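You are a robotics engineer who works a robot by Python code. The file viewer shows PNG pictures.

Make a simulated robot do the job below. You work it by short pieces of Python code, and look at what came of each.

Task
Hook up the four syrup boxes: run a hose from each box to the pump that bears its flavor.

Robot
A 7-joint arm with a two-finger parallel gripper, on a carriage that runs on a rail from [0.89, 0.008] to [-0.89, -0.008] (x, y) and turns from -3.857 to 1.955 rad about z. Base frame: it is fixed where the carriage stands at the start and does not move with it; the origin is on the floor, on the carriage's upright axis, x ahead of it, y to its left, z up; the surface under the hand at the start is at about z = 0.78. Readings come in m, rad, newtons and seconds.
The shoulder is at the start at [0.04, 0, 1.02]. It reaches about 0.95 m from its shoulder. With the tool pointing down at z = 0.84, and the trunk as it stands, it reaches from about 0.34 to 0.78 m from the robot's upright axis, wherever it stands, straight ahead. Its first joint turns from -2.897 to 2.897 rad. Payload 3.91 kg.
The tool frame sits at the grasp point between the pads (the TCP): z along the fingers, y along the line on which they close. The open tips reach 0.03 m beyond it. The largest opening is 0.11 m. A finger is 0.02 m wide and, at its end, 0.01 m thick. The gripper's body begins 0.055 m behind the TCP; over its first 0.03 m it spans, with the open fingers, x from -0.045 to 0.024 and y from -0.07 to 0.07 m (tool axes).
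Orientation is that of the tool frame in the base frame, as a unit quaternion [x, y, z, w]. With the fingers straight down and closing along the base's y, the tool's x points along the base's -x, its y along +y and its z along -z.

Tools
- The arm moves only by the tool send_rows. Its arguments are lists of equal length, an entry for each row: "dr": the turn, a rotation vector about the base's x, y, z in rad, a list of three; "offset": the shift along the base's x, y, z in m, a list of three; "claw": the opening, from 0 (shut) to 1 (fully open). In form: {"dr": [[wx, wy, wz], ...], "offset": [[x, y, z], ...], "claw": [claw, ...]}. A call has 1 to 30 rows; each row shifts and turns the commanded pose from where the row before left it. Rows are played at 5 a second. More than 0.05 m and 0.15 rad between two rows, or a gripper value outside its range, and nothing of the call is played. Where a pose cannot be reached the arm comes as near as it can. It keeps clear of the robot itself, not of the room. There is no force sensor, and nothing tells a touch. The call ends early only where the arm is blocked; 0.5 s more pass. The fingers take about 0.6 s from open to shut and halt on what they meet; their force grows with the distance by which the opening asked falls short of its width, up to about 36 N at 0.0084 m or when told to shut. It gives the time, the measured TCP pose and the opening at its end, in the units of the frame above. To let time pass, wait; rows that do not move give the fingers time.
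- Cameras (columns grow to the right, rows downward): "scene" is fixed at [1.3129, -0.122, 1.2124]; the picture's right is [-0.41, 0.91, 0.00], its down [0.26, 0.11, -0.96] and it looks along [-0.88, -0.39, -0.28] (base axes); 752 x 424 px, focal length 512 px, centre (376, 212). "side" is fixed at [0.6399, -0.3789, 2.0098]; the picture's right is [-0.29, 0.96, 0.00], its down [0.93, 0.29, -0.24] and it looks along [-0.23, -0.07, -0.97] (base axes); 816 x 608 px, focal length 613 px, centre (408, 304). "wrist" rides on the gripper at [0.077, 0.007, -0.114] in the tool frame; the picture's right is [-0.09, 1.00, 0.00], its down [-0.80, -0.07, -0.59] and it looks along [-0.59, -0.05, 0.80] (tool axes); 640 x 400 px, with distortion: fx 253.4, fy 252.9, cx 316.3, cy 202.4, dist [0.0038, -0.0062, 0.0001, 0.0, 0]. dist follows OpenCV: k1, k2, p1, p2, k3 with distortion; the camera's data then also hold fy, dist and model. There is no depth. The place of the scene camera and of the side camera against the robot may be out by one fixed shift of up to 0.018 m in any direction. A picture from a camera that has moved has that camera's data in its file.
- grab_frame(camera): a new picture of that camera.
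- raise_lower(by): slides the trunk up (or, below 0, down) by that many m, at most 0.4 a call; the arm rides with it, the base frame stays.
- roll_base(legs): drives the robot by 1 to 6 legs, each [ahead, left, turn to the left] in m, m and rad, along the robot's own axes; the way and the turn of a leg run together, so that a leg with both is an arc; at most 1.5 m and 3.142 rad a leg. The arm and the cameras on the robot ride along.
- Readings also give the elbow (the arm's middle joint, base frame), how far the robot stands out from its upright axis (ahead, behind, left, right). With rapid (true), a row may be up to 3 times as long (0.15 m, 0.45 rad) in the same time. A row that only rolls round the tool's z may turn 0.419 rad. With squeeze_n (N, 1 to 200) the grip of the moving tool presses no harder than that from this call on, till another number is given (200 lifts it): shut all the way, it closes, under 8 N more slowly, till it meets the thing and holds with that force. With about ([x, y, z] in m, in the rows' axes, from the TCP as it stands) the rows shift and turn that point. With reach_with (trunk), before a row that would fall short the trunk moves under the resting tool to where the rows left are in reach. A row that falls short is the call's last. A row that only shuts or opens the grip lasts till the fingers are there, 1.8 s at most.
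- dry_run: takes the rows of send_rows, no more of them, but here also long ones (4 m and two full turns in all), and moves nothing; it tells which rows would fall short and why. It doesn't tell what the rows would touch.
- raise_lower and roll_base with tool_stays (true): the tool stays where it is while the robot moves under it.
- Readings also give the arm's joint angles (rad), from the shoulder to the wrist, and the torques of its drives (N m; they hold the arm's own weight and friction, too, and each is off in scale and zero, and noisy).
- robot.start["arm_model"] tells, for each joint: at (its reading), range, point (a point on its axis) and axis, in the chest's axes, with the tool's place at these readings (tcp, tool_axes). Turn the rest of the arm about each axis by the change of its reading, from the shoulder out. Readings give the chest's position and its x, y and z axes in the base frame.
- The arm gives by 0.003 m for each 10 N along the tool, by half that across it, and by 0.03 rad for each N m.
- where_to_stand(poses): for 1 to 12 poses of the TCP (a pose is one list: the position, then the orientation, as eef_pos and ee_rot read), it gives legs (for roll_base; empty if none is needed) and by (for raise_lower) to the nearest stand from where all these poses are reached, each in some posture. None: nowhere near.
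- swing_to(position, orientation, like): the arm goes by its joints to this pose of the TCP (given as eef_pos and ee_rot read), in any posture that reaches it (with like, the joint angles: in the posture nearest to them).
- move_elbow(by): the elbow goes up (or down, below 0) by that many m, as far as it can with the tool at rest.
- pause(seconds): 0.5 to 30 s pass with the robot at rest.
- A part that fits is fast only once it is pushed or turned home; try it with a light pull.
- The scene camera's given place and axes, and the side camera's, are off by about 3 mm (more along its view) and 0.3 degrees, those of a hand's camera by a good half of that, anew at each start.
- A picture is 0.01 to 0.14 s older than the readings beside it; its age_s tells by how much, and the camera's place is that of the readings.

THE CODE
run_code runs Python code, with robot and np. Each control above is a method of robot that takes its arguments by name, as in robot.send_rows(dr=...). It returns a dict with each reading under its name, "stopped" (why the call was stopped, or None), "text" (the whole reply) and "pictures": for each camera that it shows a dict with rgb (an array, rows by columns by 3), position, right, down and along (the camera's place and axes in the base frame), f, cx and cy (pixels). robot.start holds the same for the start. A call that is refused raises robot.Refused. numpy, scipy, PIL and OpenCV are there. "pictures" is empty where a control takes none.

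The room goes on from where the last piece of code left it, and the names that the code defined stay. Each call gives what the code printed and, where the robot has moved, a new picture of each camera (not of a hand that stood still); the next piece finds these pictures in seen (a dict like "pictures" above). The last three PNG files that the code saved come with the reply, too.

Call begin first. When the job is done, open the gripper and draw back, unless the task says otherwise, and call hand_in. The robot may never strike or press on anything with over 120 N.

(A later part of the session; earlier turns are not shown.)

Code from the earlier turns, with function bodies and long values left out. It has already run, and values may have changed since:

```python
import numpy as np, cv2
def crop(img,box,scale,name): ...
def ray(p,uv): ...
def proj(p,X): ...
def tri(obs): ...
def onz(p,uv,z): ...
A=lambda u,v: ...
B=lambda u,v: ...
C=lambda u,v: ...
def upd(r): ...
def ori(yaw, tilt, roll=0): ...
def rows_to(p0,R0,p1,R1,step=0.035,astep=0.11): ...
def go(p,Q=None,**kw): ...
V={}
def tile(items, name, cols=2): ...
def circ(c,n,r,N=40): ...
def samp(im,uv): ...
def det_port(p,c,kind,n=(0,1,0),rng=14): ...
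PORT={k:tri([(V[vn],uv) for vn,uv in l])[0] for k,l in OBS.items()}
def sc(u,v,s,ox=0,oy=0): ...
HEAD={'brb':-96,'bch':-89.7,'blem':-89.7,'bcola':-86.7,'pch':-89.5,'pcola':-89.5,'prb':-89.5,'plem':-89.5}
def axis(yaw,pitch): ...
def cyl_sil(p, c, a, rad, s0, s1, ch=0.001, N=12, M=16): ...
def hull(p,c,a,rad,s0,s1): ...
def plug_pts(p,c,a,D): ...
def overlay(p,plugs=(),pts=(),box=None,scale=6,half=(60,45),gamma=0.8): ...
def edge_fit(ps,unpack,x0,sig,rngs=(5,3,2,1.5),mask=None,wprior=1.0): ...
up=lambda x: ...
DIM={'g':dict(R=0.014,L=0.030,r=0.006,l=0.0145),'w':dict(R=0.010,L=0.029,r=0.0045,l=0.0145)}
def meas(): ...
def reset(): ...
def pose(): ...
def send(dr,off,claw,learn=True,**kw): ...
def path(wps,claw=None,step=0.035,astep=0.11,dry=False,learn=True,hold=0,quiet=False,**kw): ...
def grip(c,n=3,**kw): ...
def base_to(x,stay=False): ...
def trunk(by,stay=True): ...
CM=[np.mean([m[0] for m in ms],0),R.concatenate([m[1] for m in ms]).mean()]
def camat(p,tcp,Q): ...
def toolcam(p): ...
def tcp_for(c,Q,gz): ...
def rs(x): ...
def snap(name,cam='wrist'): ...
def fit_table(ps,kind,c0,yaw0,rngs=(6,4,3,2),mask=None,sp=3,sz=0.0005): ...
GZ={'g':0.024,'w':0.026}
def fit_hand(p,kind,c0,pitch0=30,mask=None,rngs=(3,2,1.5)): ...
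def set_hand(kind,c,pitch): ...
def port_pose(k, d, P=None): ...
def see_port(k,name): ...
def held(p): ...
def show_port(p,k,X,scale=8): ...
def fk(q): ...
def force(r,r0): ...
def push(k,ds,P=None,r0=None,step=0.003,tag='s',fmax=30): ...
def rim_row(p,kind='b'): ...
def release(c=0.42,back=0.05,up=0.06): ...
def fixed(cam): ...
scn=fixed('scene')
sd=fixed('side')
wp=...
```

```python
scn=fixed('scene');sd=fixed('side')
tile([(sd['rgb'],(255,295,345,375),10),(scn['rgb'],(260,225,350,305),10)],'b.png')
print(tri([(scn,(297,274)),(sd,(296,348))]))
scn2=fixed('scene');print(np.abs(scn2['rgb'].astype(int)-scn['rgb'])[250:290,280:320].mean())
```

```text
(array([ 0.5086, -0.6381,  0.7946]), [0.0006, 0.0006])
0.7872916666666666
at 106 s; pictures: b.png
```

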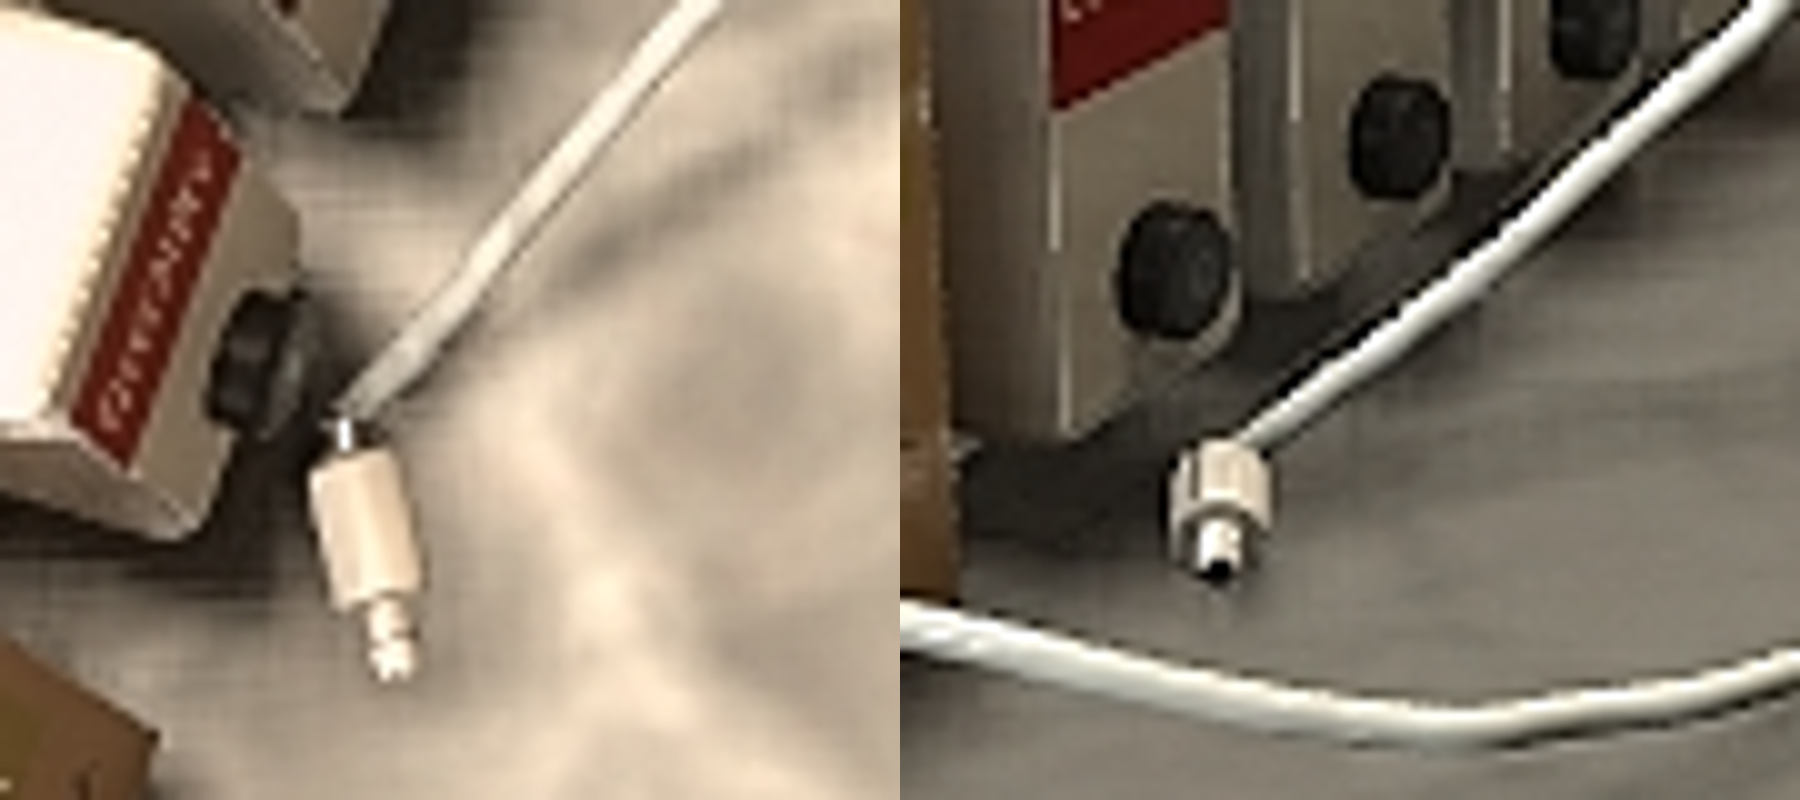

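```python
wp=[(np.array([0.08,-0.50,1.33]),ori(-145,60)),(np.array([-0.05,-0.50,1.17]),ori(-145,48))]
print(path(wp,dry=True));path(wp,step=0.015,astep=0.05)
base_to(0.0,stay=True)
```

```text
every row is in reach
at [-0.0491 -0.4988  1.1689] err mm [ 0.9  1.2 -1.1] ang [0.08 0.05 0.12] gap 0.0265 q [2.182, 0.309, 0.089, 1.782, -0.949, 0.422, 1.183]
base [0.0025, -0.0007, 1.0993] tcp [-0.046, -0.4987, 1.1685] [1.747, 0.147, 0.286, 2.004, -1.093, 0.864, 1.756]
at 118 s; pictures: scene, wrist, side
```

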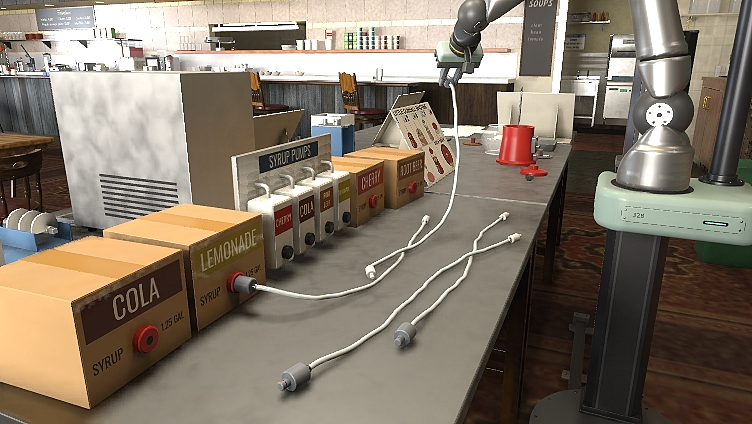

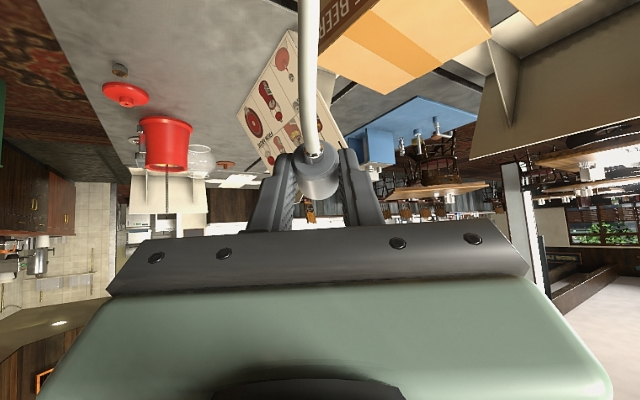

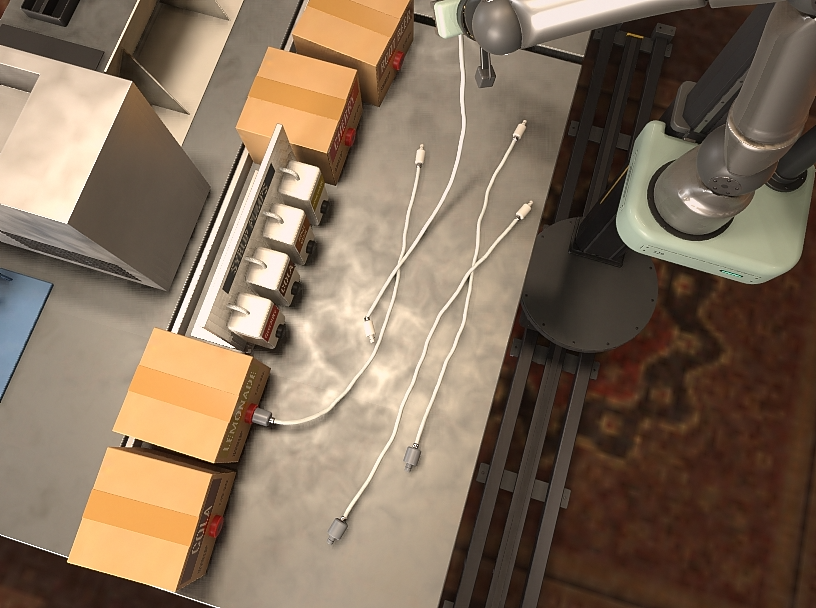

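```python
go([-0.12,-0.53,1.03],ori(-125,35),step=0.015,astep=0.05)
trunk(-0.2)
p=snap('g2e');h=fit_hand(p,'g',[-0.0015,-0.0002,0.0245],pitch0=28)
tile([overlay(toolcam(V[n]),[h],half=(40,45),scale=7) for n in('g1d','g2d','g2e')],'a.png',cols=3)
```

```text
at [-0.1195 -0.5296  1.0294] err mm [ 0.5  0.4 -0.6] ang [-0.08 -0.05 -0.28] gap 0.0265 q [1.976, 0.382, 0.229, 2.032, -1.121, 0.342, 1.403]
trunk [0.0022, -0.001, 0.9009] tcp [-0.1186, -0.5299, 1.0324] [2.265, 0.157, 0.545, 1.742, -0.487, 0.75, 0.71]
hand [-0.0005 -0.0002  0.0227 28.023   0.2247] 0.47
at 124 s; pictures: scene, wrist, side, a.png
```

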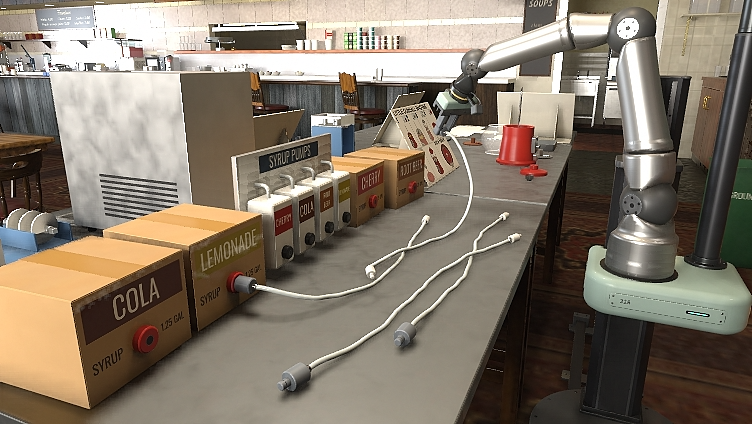

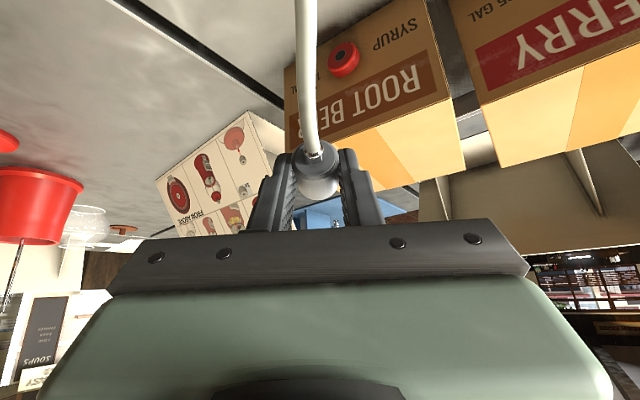

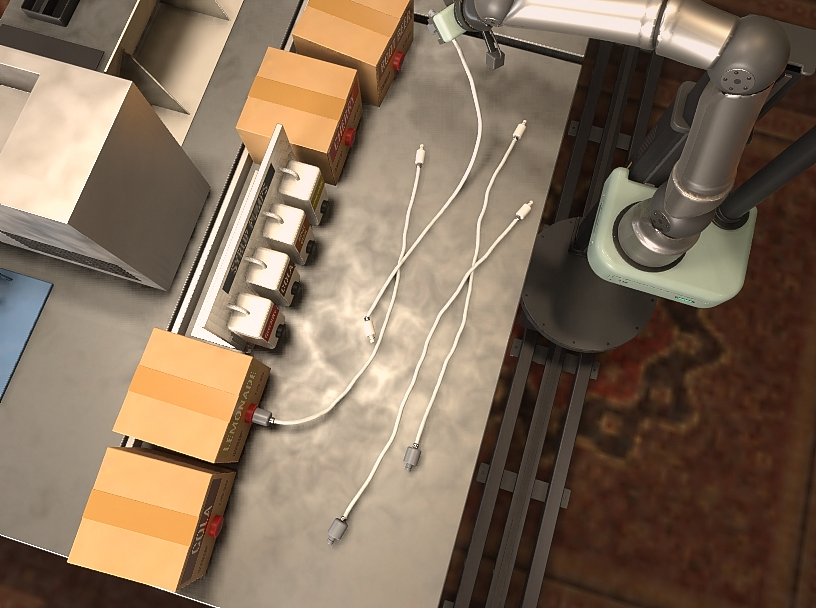

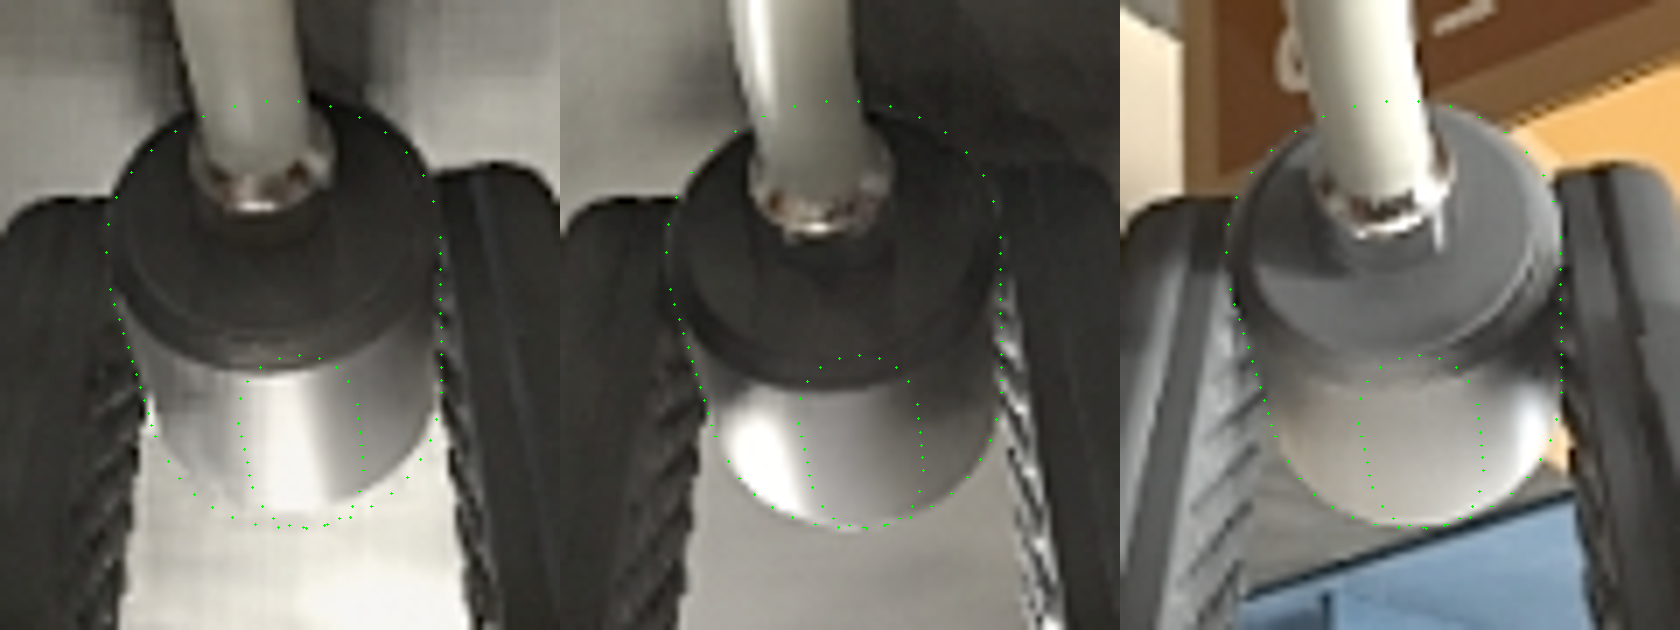

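```python
set_hand('g',[-0.0015,-0.0002,0.0243],30)
k='brb';pp,Qp=port_pose(k,0.052)
wp=[(pp+[0,0.01,0.07],ori(-105,30)),(pp,Qp)]
print(path(wp,dry=True));path(wp,step=0.015,astep=0.05);go(pp,Qp)
p,X=see_port(k,'i2a')
tile([show_port(p,k,X)],'a.png')
```

```text
every row is in reach
at [-0.1429 -0.5476  0.8466] err mm [-1.3  0.1 -2.5] ang [0.23 0.19 0.16] gap 0.0265 q [2.402, 0.464, 0.574, 1.887, -0.325, 0.361, 0.005]
at [-0.1418 -0.5485  0.8468] err mm [-0.2 -0.8 -2.3] ang [0.23 0.19 0.16] gap 0.0265 q [2.402, 0.461, 0.576, 1.888, -0.325, 0.361, 0.007]
port seen [-0.1491 -0.6268  0.8285] diff mm [ 1.  -0.1 -0.4] score 0.31
at 127 s; pictures: scene, wrist, side, a.png
```

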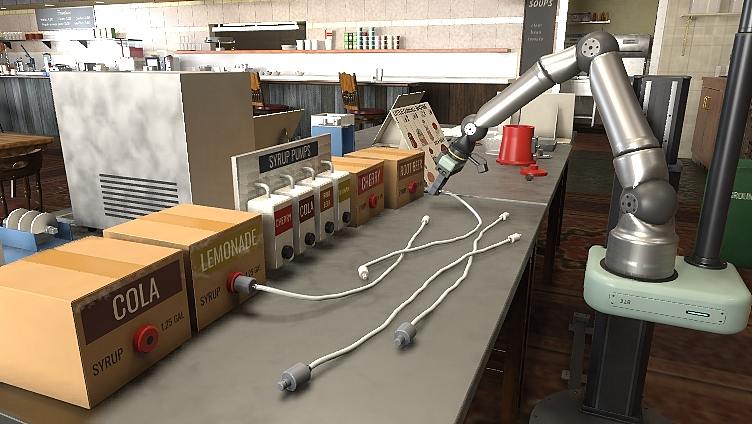

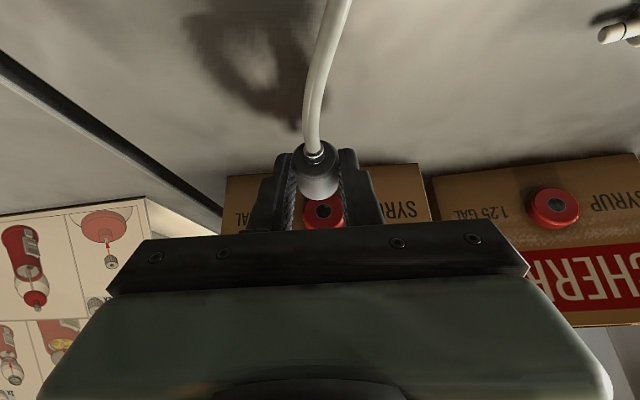

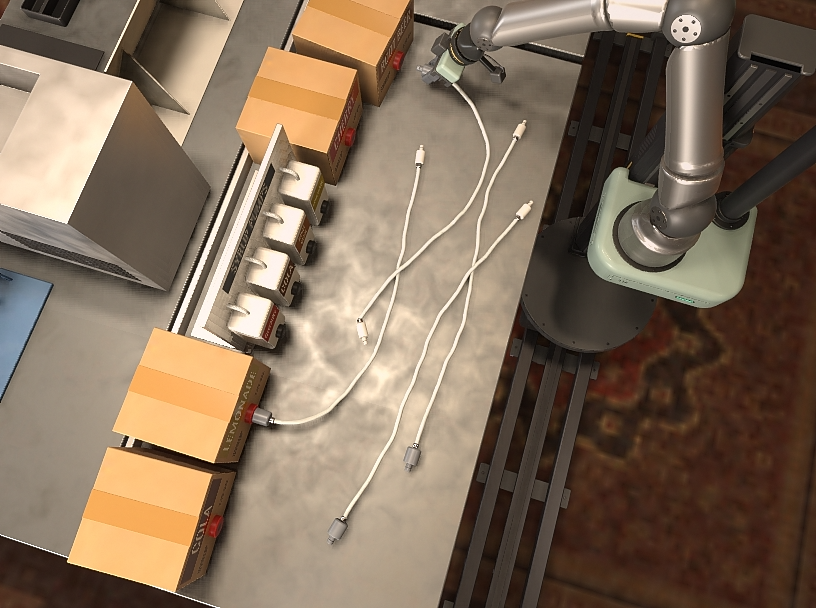

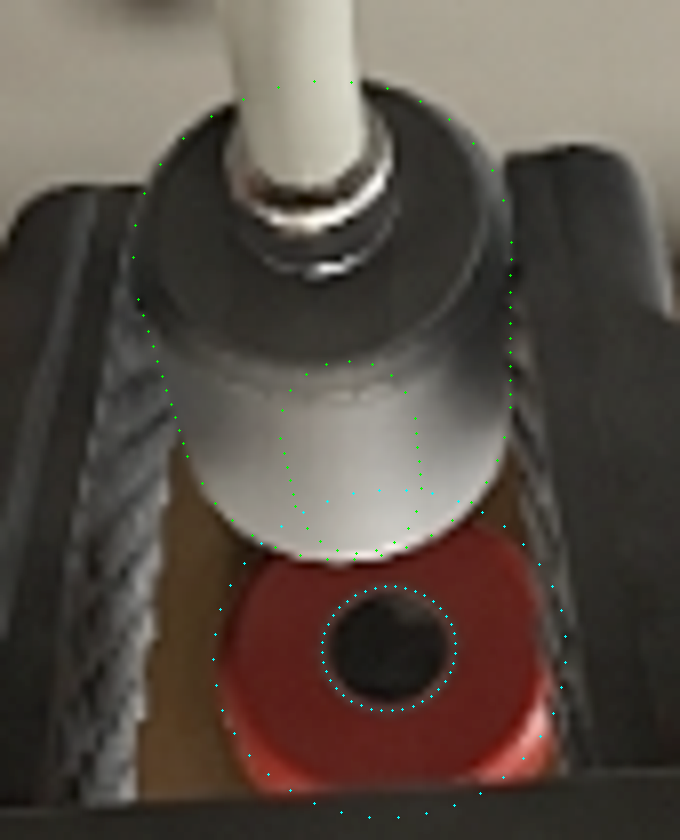

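```python
def aim(k,name):
    p,X=see_port(k,name);t,Q=pose()
    P=t+(X-p['tcp'])   # port in the tracker's own frame, so that the remaining moves are purely relative
    return p,X,P
def push(k,ds,P=None,r0=None,step=0.003,tag='s',fmax=20):
    out=[];a=axis(HEAD[k],0)
    for d in ds:
        pp,Qp=port_pose(k,d,P);r=go(pp,Qp,step=step,learn=False,quiet=True)
        if r0 is None:r0=r
        p=snap(f'{tag}{d}');out.append(p);F=force(r,r0)
        e=(p['mtcp']-pp)*1000
        print(f'd={d*1000:.1f} err',e.round(1),'ang',np.degrees((p['mQ']*Qp.inv()).as_rotvec()).round(2),'F',F.round(1),'push %.1f'%(F@a),'gap',r['finger_gap'],'rim',round(rim_row(p),2) if k[0]=='b' else '')
        if abs(F@a)>fmax:print('force limit');break
    return out,r0
def strip(o,name='a.png'):tile([overlay(q,[held(q)],box=(280,130,360,235),scale=4) for q in o],name,cols=6)
p,X,P=aim(k,'i2b')
o,r0=push(k,[0.035],P,step=0.006)
o,r0=push(k,[0.025,0.013,0.007,0.002,-0.002,-0.004,-0.006],P);strip(o)
```

```text
port seen [-0.1491 -0.6268  0.8284] diff mm [ 1.  -0.1 -0.4] score 0.31
d=35.0 err [0.1 0.2 0.6] ang [-0.3  -0.1   0.24] F [0. 0. 0.] push 0.0 gap 0.0265 rim 223.34
d=25.0 err [-0.5 -0.9 -0.6] ang [-0.3  -0.1   0.24] F [0. 0. 0.] push 0.0 gap 0.0265 rim 219.49
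d=13.0 err [-0.4 -0.2  0.4] ang [-0.28 -0.12  0.16] F [-0.1 -2.7 -0.8] push 2.7 gap 0.0265 rim 220.79
d=7.0 err [-0.1  0.4  1. ] ang [-0.36 -0.04  0.15] F [ 0.8 -2.5 -1.2] push 2.4 gap 0.0265 rim 218.19
d=2.0 err [-0.5  2.6  0.7] ang [ 0.19 -0.15  0.16] F [-0.3 -7.5 -1. ] push 7.5 gap 0.0265 rim 216.54
d=-2.0 err [-0.2  2.6  0.2] ang [-0.04 -0.06  0.14] F [-0.1 -7.8 -2.3] push 7.7 gap 0.0265 rim 214.25
d=-4.0 err [0.1 3.5 2.2] ang [-0.05 -0.1  -0.02] F [  0.3 -10.   -2.6] push 9.9 gap 0.0265 rim 214.1
d=-6.0 err [0.3 5.5 2.3] ang [ 0.04 -0.32  0.13] F [ -0.4 -14.3  -1.4] push 14.2 gap 0.0265 rim 214.07
at 134 s; pictures: scene, wrist, side, a.png
```

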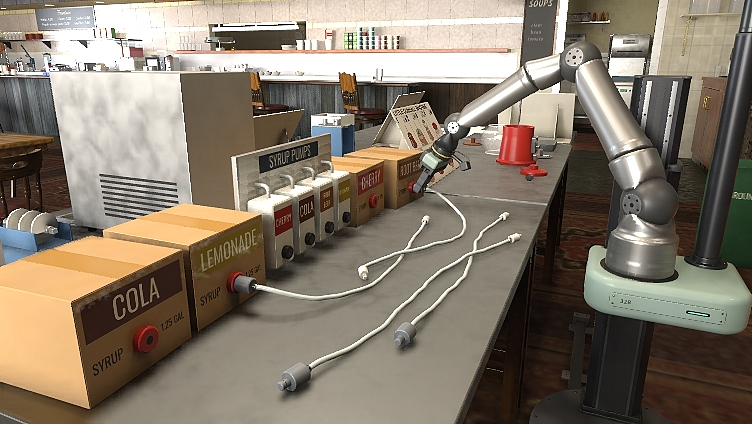

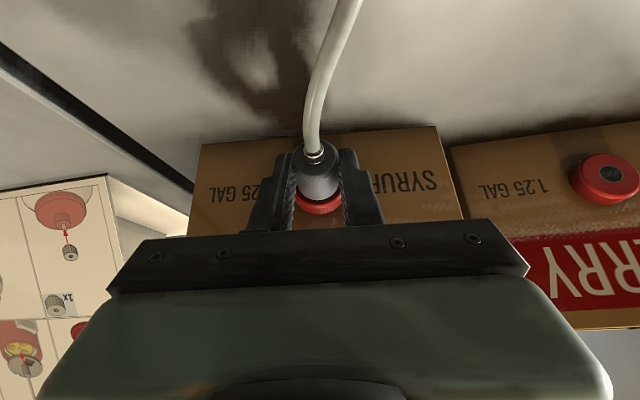

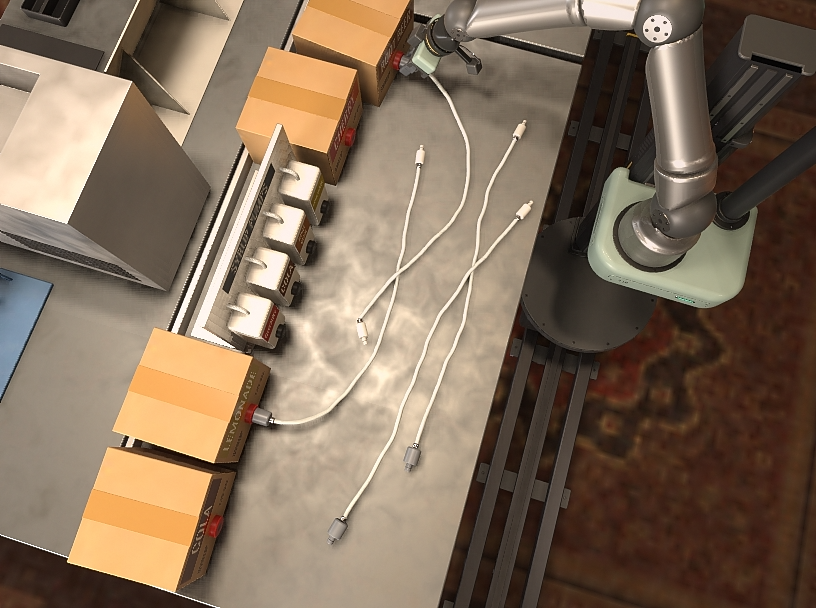

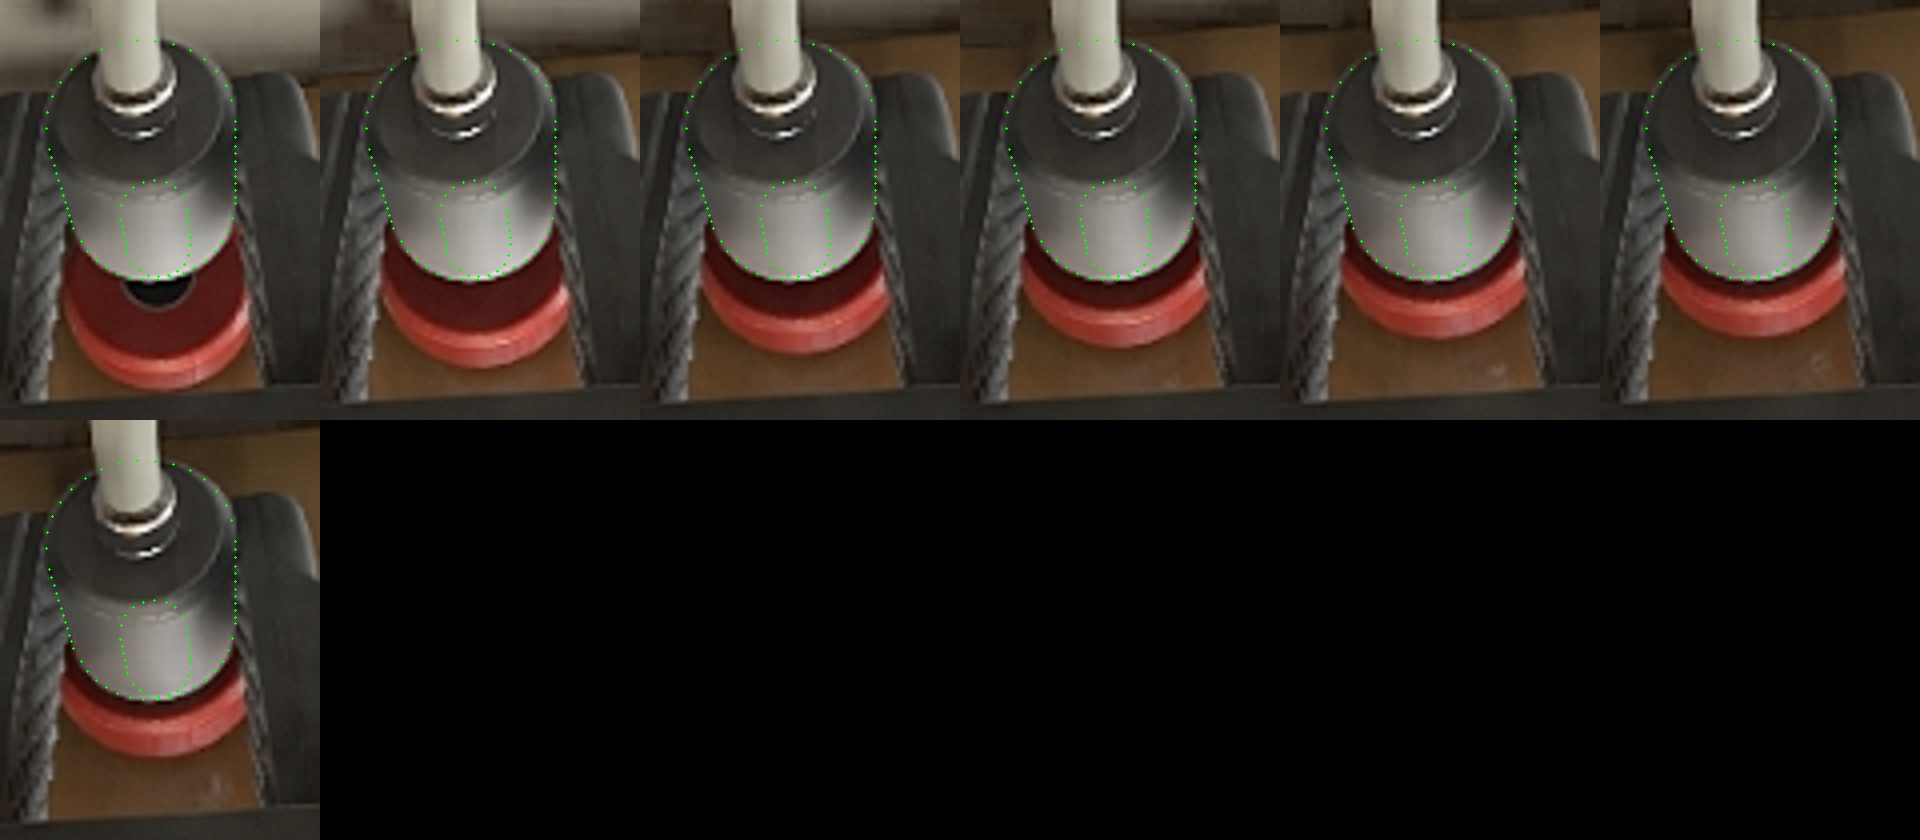

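```python
o,_=push(k,[0.0,0.0035],P,r0=r0,tag='t')
```

```text
d=0.0 err [-0.3 -0.4  2.2] ang [-0.12 -0.02 -0.04] F [3.6 2.6 1.9] push -2.9 gap 0.0265 rim 213.87
d=3.5 err [-0.6 -3.7  1.9] ang [-0.78  0.06  0.12] F [ 4.4 11.4  2.1] push -11.8 gap 0.0265 rim 214.11
at 135 s; pictures: scene, wrist, side
```

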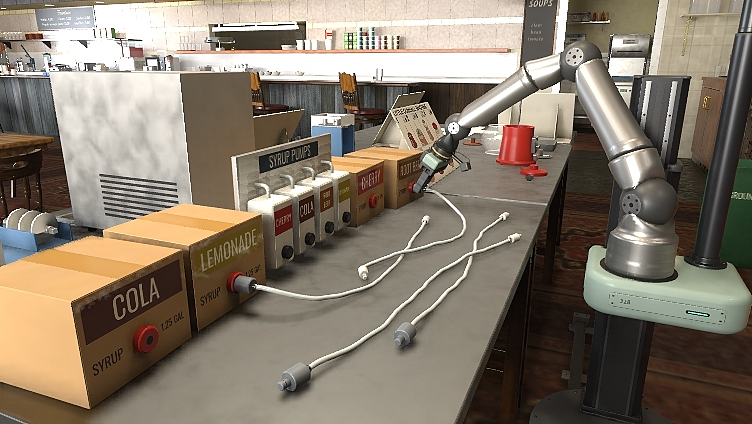

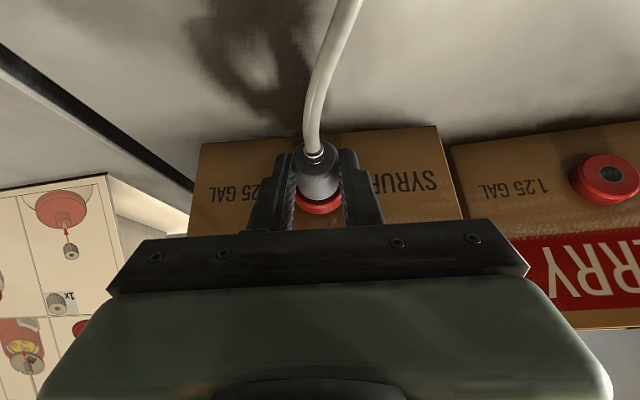

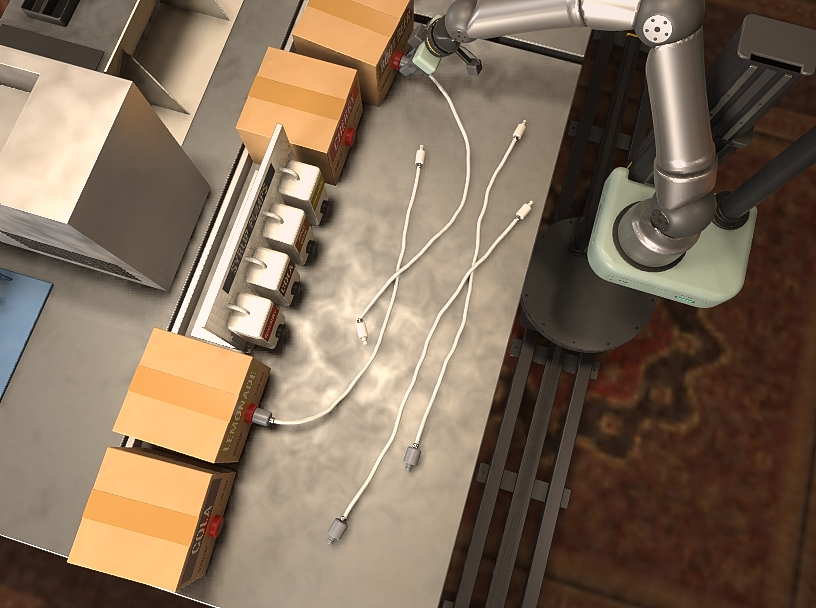

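```python
o,_=push(k,[-0.004,-0.001],P,r0=r0,tag='t')
release();snap('rel2')
go([-0.08,-0.50,0.98],ori(-90,30))
base_to(0.2)
sd=fixed('side');w2=onz(sd,(362,329),0.79);b=onz(sd,(365,343),0.79);a=onz(sd,(360,319),0.79);print(w2,np.degrees(np.arctan2(*(b-a)[1::-1])))
go([0.40,-0.50,0.88],ori(-60,20));p1=snap('w2s1')
go([0.42,-0.51,0.86],ori(-60,30));p2=snap('w2s2')
tile([overlay(q,pts=[w2],half=(70,55),scale=6) for q in(p1,p2)]+[overlay(V['rel2'],pts=[PORT['brb']],half=(70,55),scale=6)],'a.png')
```

```text
d=-4.0 err [0.1 3.5 2.3] ang [-0.05 -0.1  -0.02] F [ -0.6 -12.9  -4.2] push 12.9 gap 0.0265 rim 212.97
d=-1.0 err [-0.2  0.5  2.2] ang [-0.13 -0.17  0.01] F [ 2.2 -1.9  0.5] push 1.6 gap 0.0265 rim 214.09
gap 0.0462 at [-0.1472, -0.6017, 0.8484]
at [-0.1416 -0.5498  0.9096] err mm [-0.6  0.8  0.6] ang [-0.05 -0.1  -0.02] gap 0.0462 q [2.44, 0.382, 0.621, 1.812, -0.208, 0.504, -0.082]
at [-0.0791 -0.5     0.9804] err mm [0.9 0.  0.4] ang [-0.18 -0.38 -0.15] gap 0.0462 q [2.519, 0.117, 0.698, 1.913, 0.11, 0.634, -0.34]
base [0.2015, 0.0019, 0.8999] tcp [0.1196, -0.4982, 0.9813] [2.517, 0.119, 0.698, 1.911, 0.108, 0.634, -0.34]
[ 0.4328 -0.5257  0.79  ] 29.628741491024112
at [ 0.4001 -0.5016  0.8793] err mm [ 0.1 -1.6 -0.7] ang [-0.27  0.19 -0.26] gap 0.0462 q [1.901, 0.368, 0.731, 1.909, -0.311, 0.621, 0.024]
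at [ 0.4183 -0.5096  0.8585] err mm [-1.7  0.4 -1.5] ang [0.03 0.02 0.13] gap 0.0462 q [1.855, 0.372, 0.682, 2.005, -0.363, 0.344, 0.087]
at 146 s; pictures: scene, wrist, side, a.png
```

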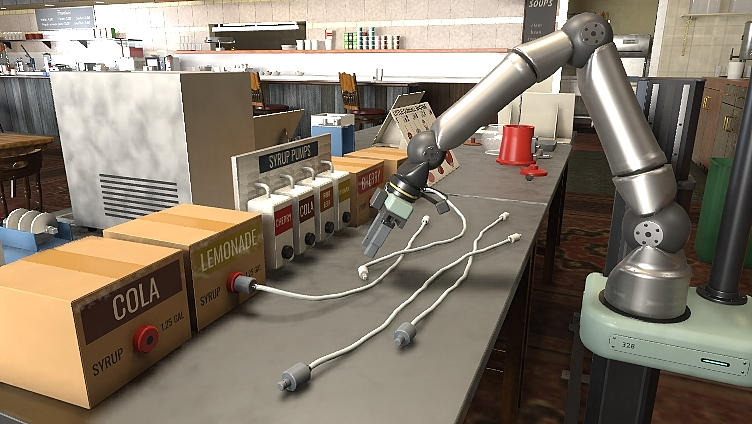

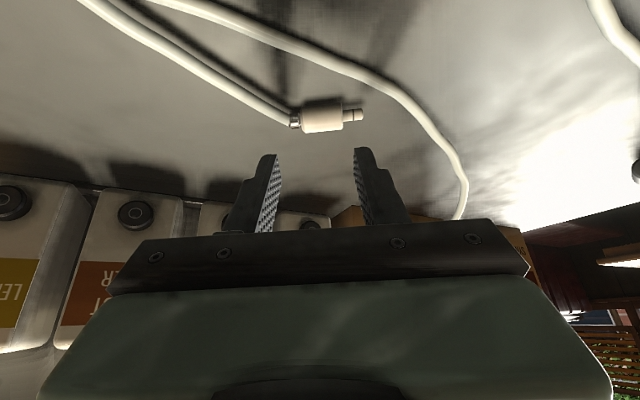

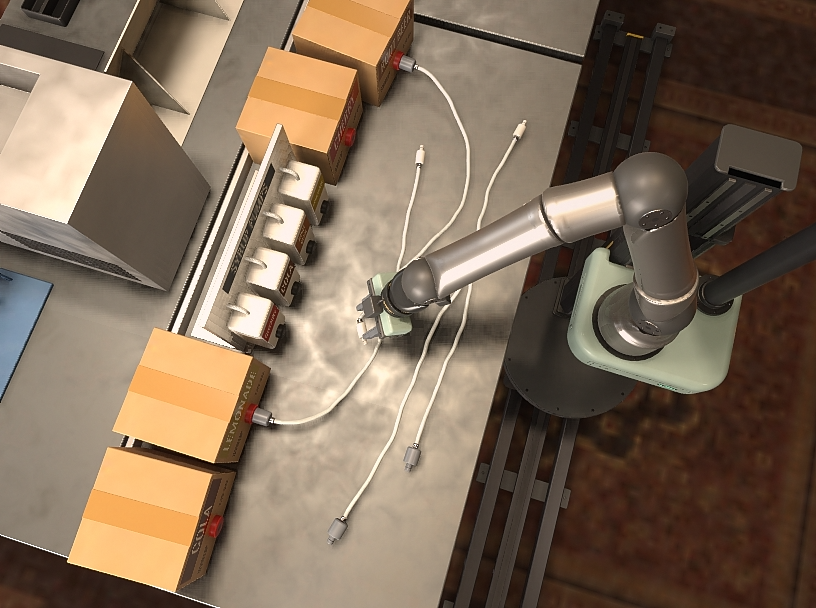

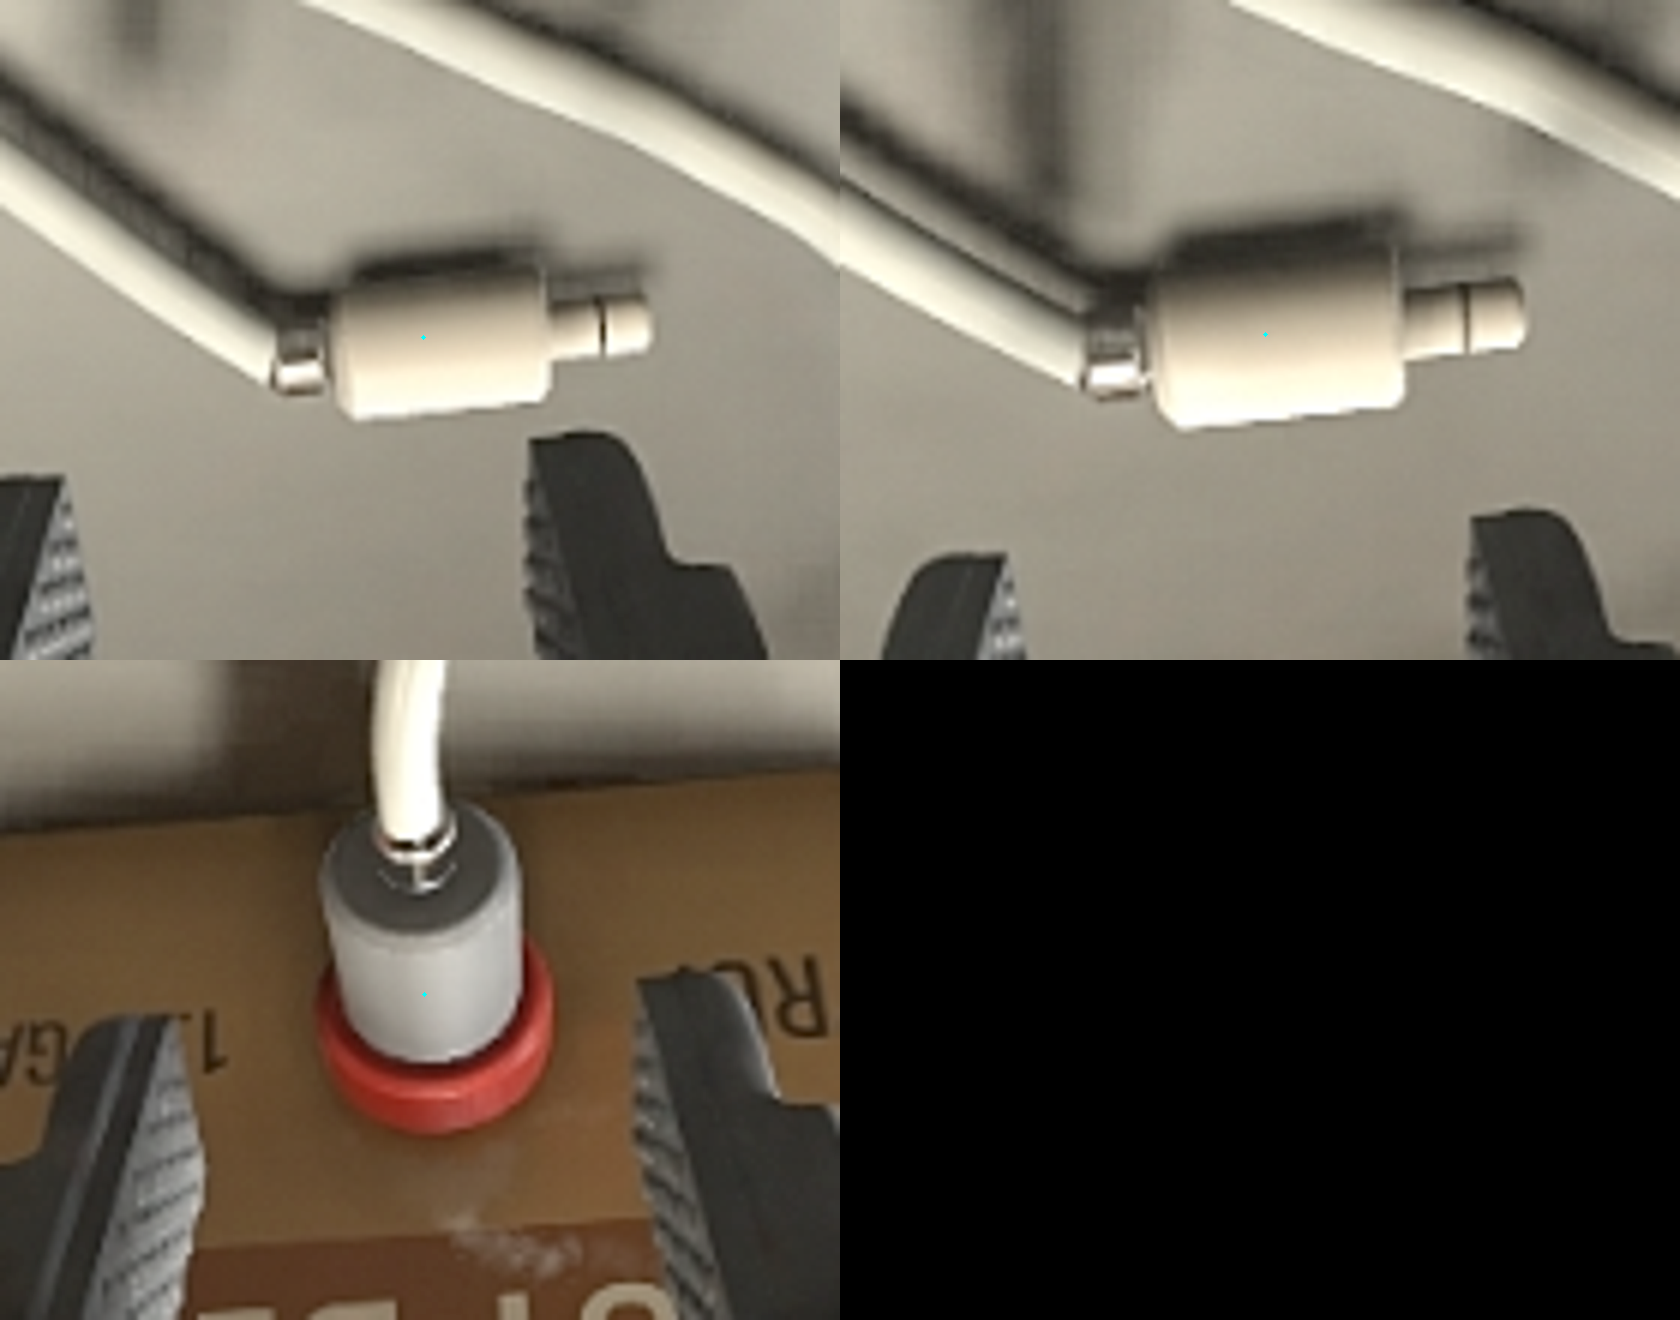

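```python
up=lambda x:(x[:3],axis(x[3],x[4]),dict(R=x[5],L=x[6],r=x[7],l=x[8]))
x,e=edge_fit([p1,p2],up,[0.4345,-0.5245,0.790,32,0,0.010,0.029,0.0045,0.0145],[.01,.01,.0003,10,.5,.002,.005,.002,.005]);print(x,e)
it=[overlay(q,[up(x)],scale=7) for q in(p1,p2)]
w2=np.array([x[0],x[1],0.790]);yaw=x[3]
Qg=ori(yaw,30)
wp=[(tcp_for(w2,Qg,GZ['w'])+[0,0,0.08],ori(-20,25)),(tcp_for(w2,Qg,GZ['w'])+[0,0,0.08],Qg)]
print(path(wp+[(tcp_for(w2,Qg,GZ['w']),Qg)],dry=True))
print('camera at',tcp_for(w2,Qg,GZ['w'])+Qg.apply(CM[0]))
print(np.array([tcp_for(w2,Qg,GZ['w'])+Qg.apply([x_,y,z]) for x_,y,z in [(.024,-.07,-.055),(.024,-.07,-.085),(.0,-.07,-.14),(.01,.022,.03)]]))
tile(it,'a.png')
```

```text
[ 0.4345 -0.5238  0.7898 27.2926  0.0805  0.011   0.0274  0.004   0.0151] 0.5569944647746002
every row is in reach
camera at [ 0.3098 -0.5805  0.8739]
[[ 0.4121 -0.6141  0.8481]
 [ 0.3988 -0.621   0.8741]
 [ 0.3928 -0.6241  0.9338]
 [ 0.4185 -0.5073  0.7815]]
at 146 s; pictures: scene, wrist, side, a.png
```

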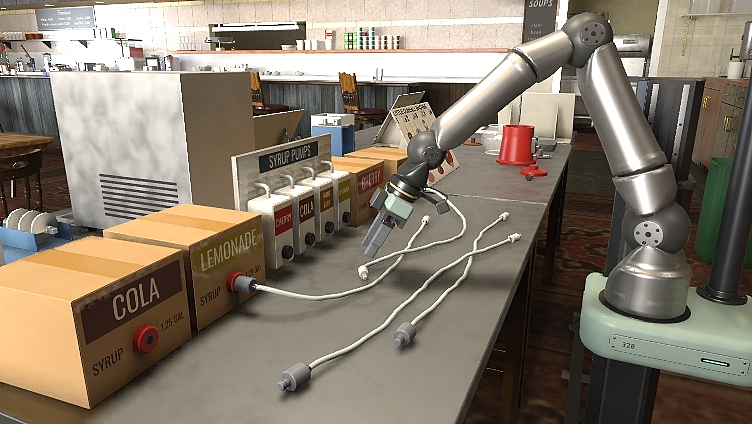

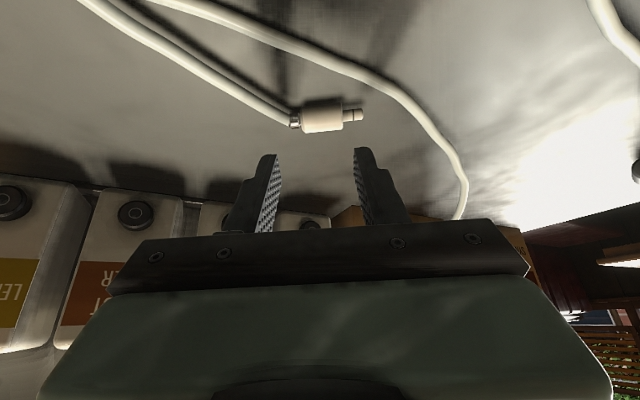

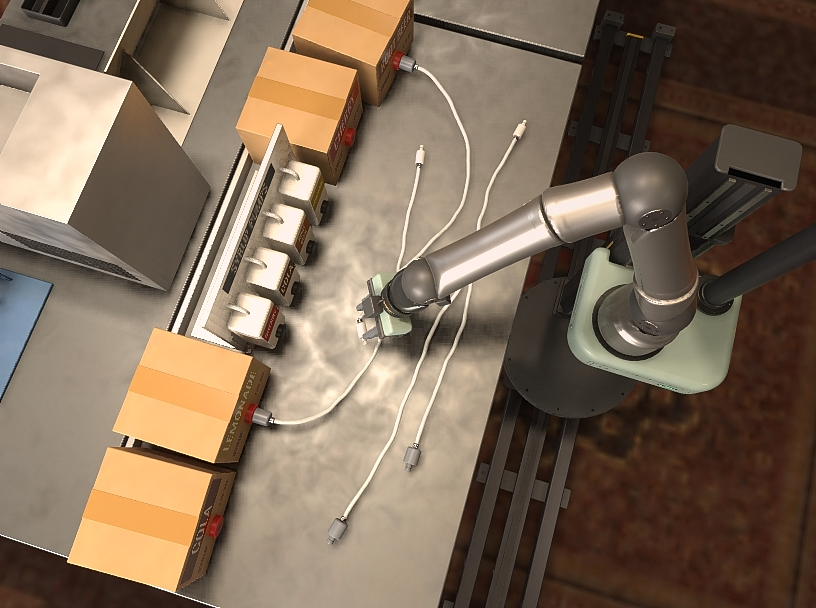

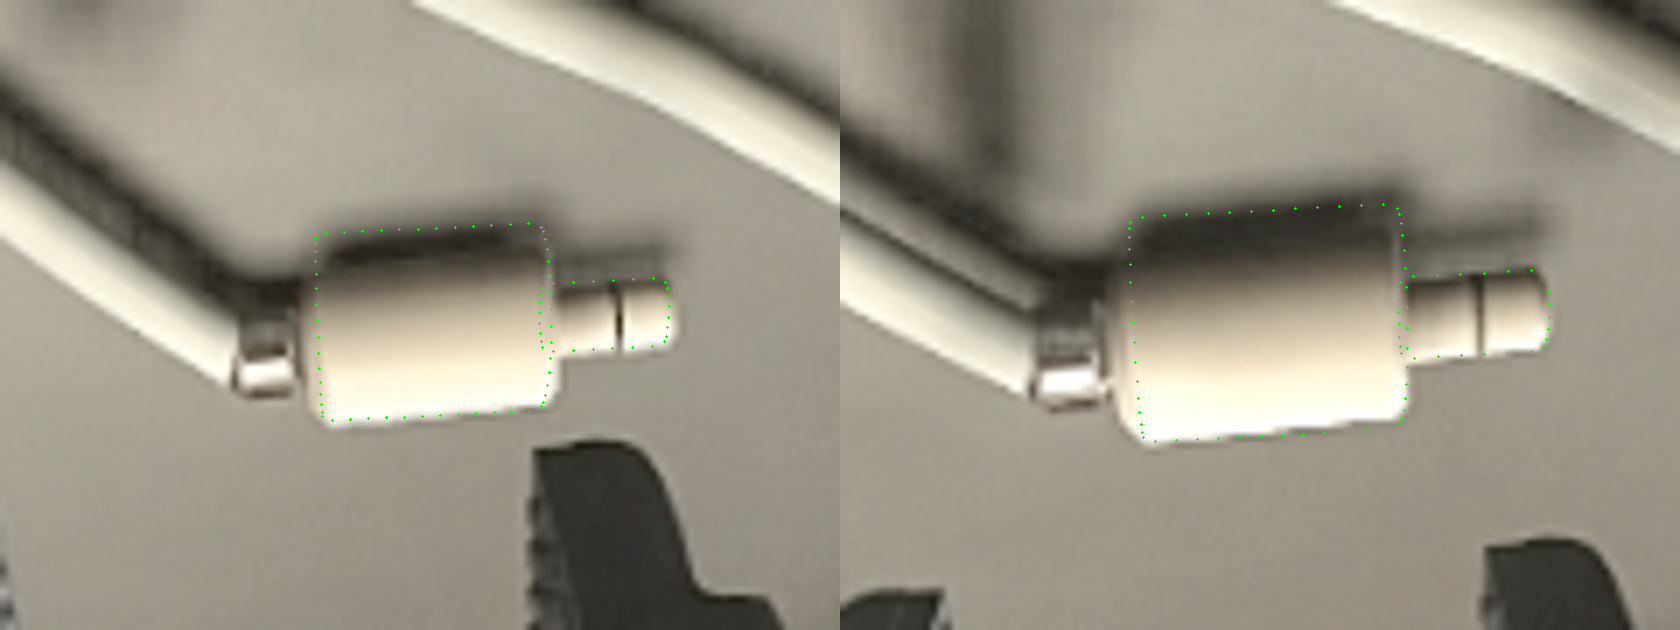

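```python
DIM['w']=dict(R=0.0093,L=0.028,r=0.004,l=0.015);GZ['w']=0.0265
w2=np.array([0.4343,-0.5242,0.7892]);Qg=ori(27.5,30)
wp=[(tcp_for(w2,Qg,GZ['w'])+[0,0.01,0.08],ori(-20,25)),(tcp_for(w2,Qg,GZ['w'])+[0,0,0.07],Qg)]
path(wp,claw=0.33,step=0.02,astep=0.09);go(tcp_for(w2,Qg,GZ['w'])+[0,0,0.03],Qg,step=0.015)
pb=snap('w2b');x,pl=fit_table([pb],'w',w2,27.5,rngs=(5,3,2,1.5),sz=0.00003,sp=0.2)
tile([overlay(pb,[pl],scale=8)],'a.png')
```

```text
at [ 0.4229 -0.5298  0.8825] err mm [0.4 0.5 0.4] ang [ 0.05 -0.18  0.16] gap 0.0365 q [2.108, 1.007, 1.293, 1.435, -0.442, 1.292, -1.405]
at [ 0.4253 -0.5289  0.8423] err mm [2.8 1.4 0.2] ang [-0.02 -0.2   0.02] gap 0.0365 q [2.105, 1.045, 1.25, 1.482, -0.469, 1.216, -1.417]
fit [ 0.4363 -0.5267  0.7893 30.5642  0.0204] 0.31
at 151 s; pictures: scene, wrist, side, a.png
```

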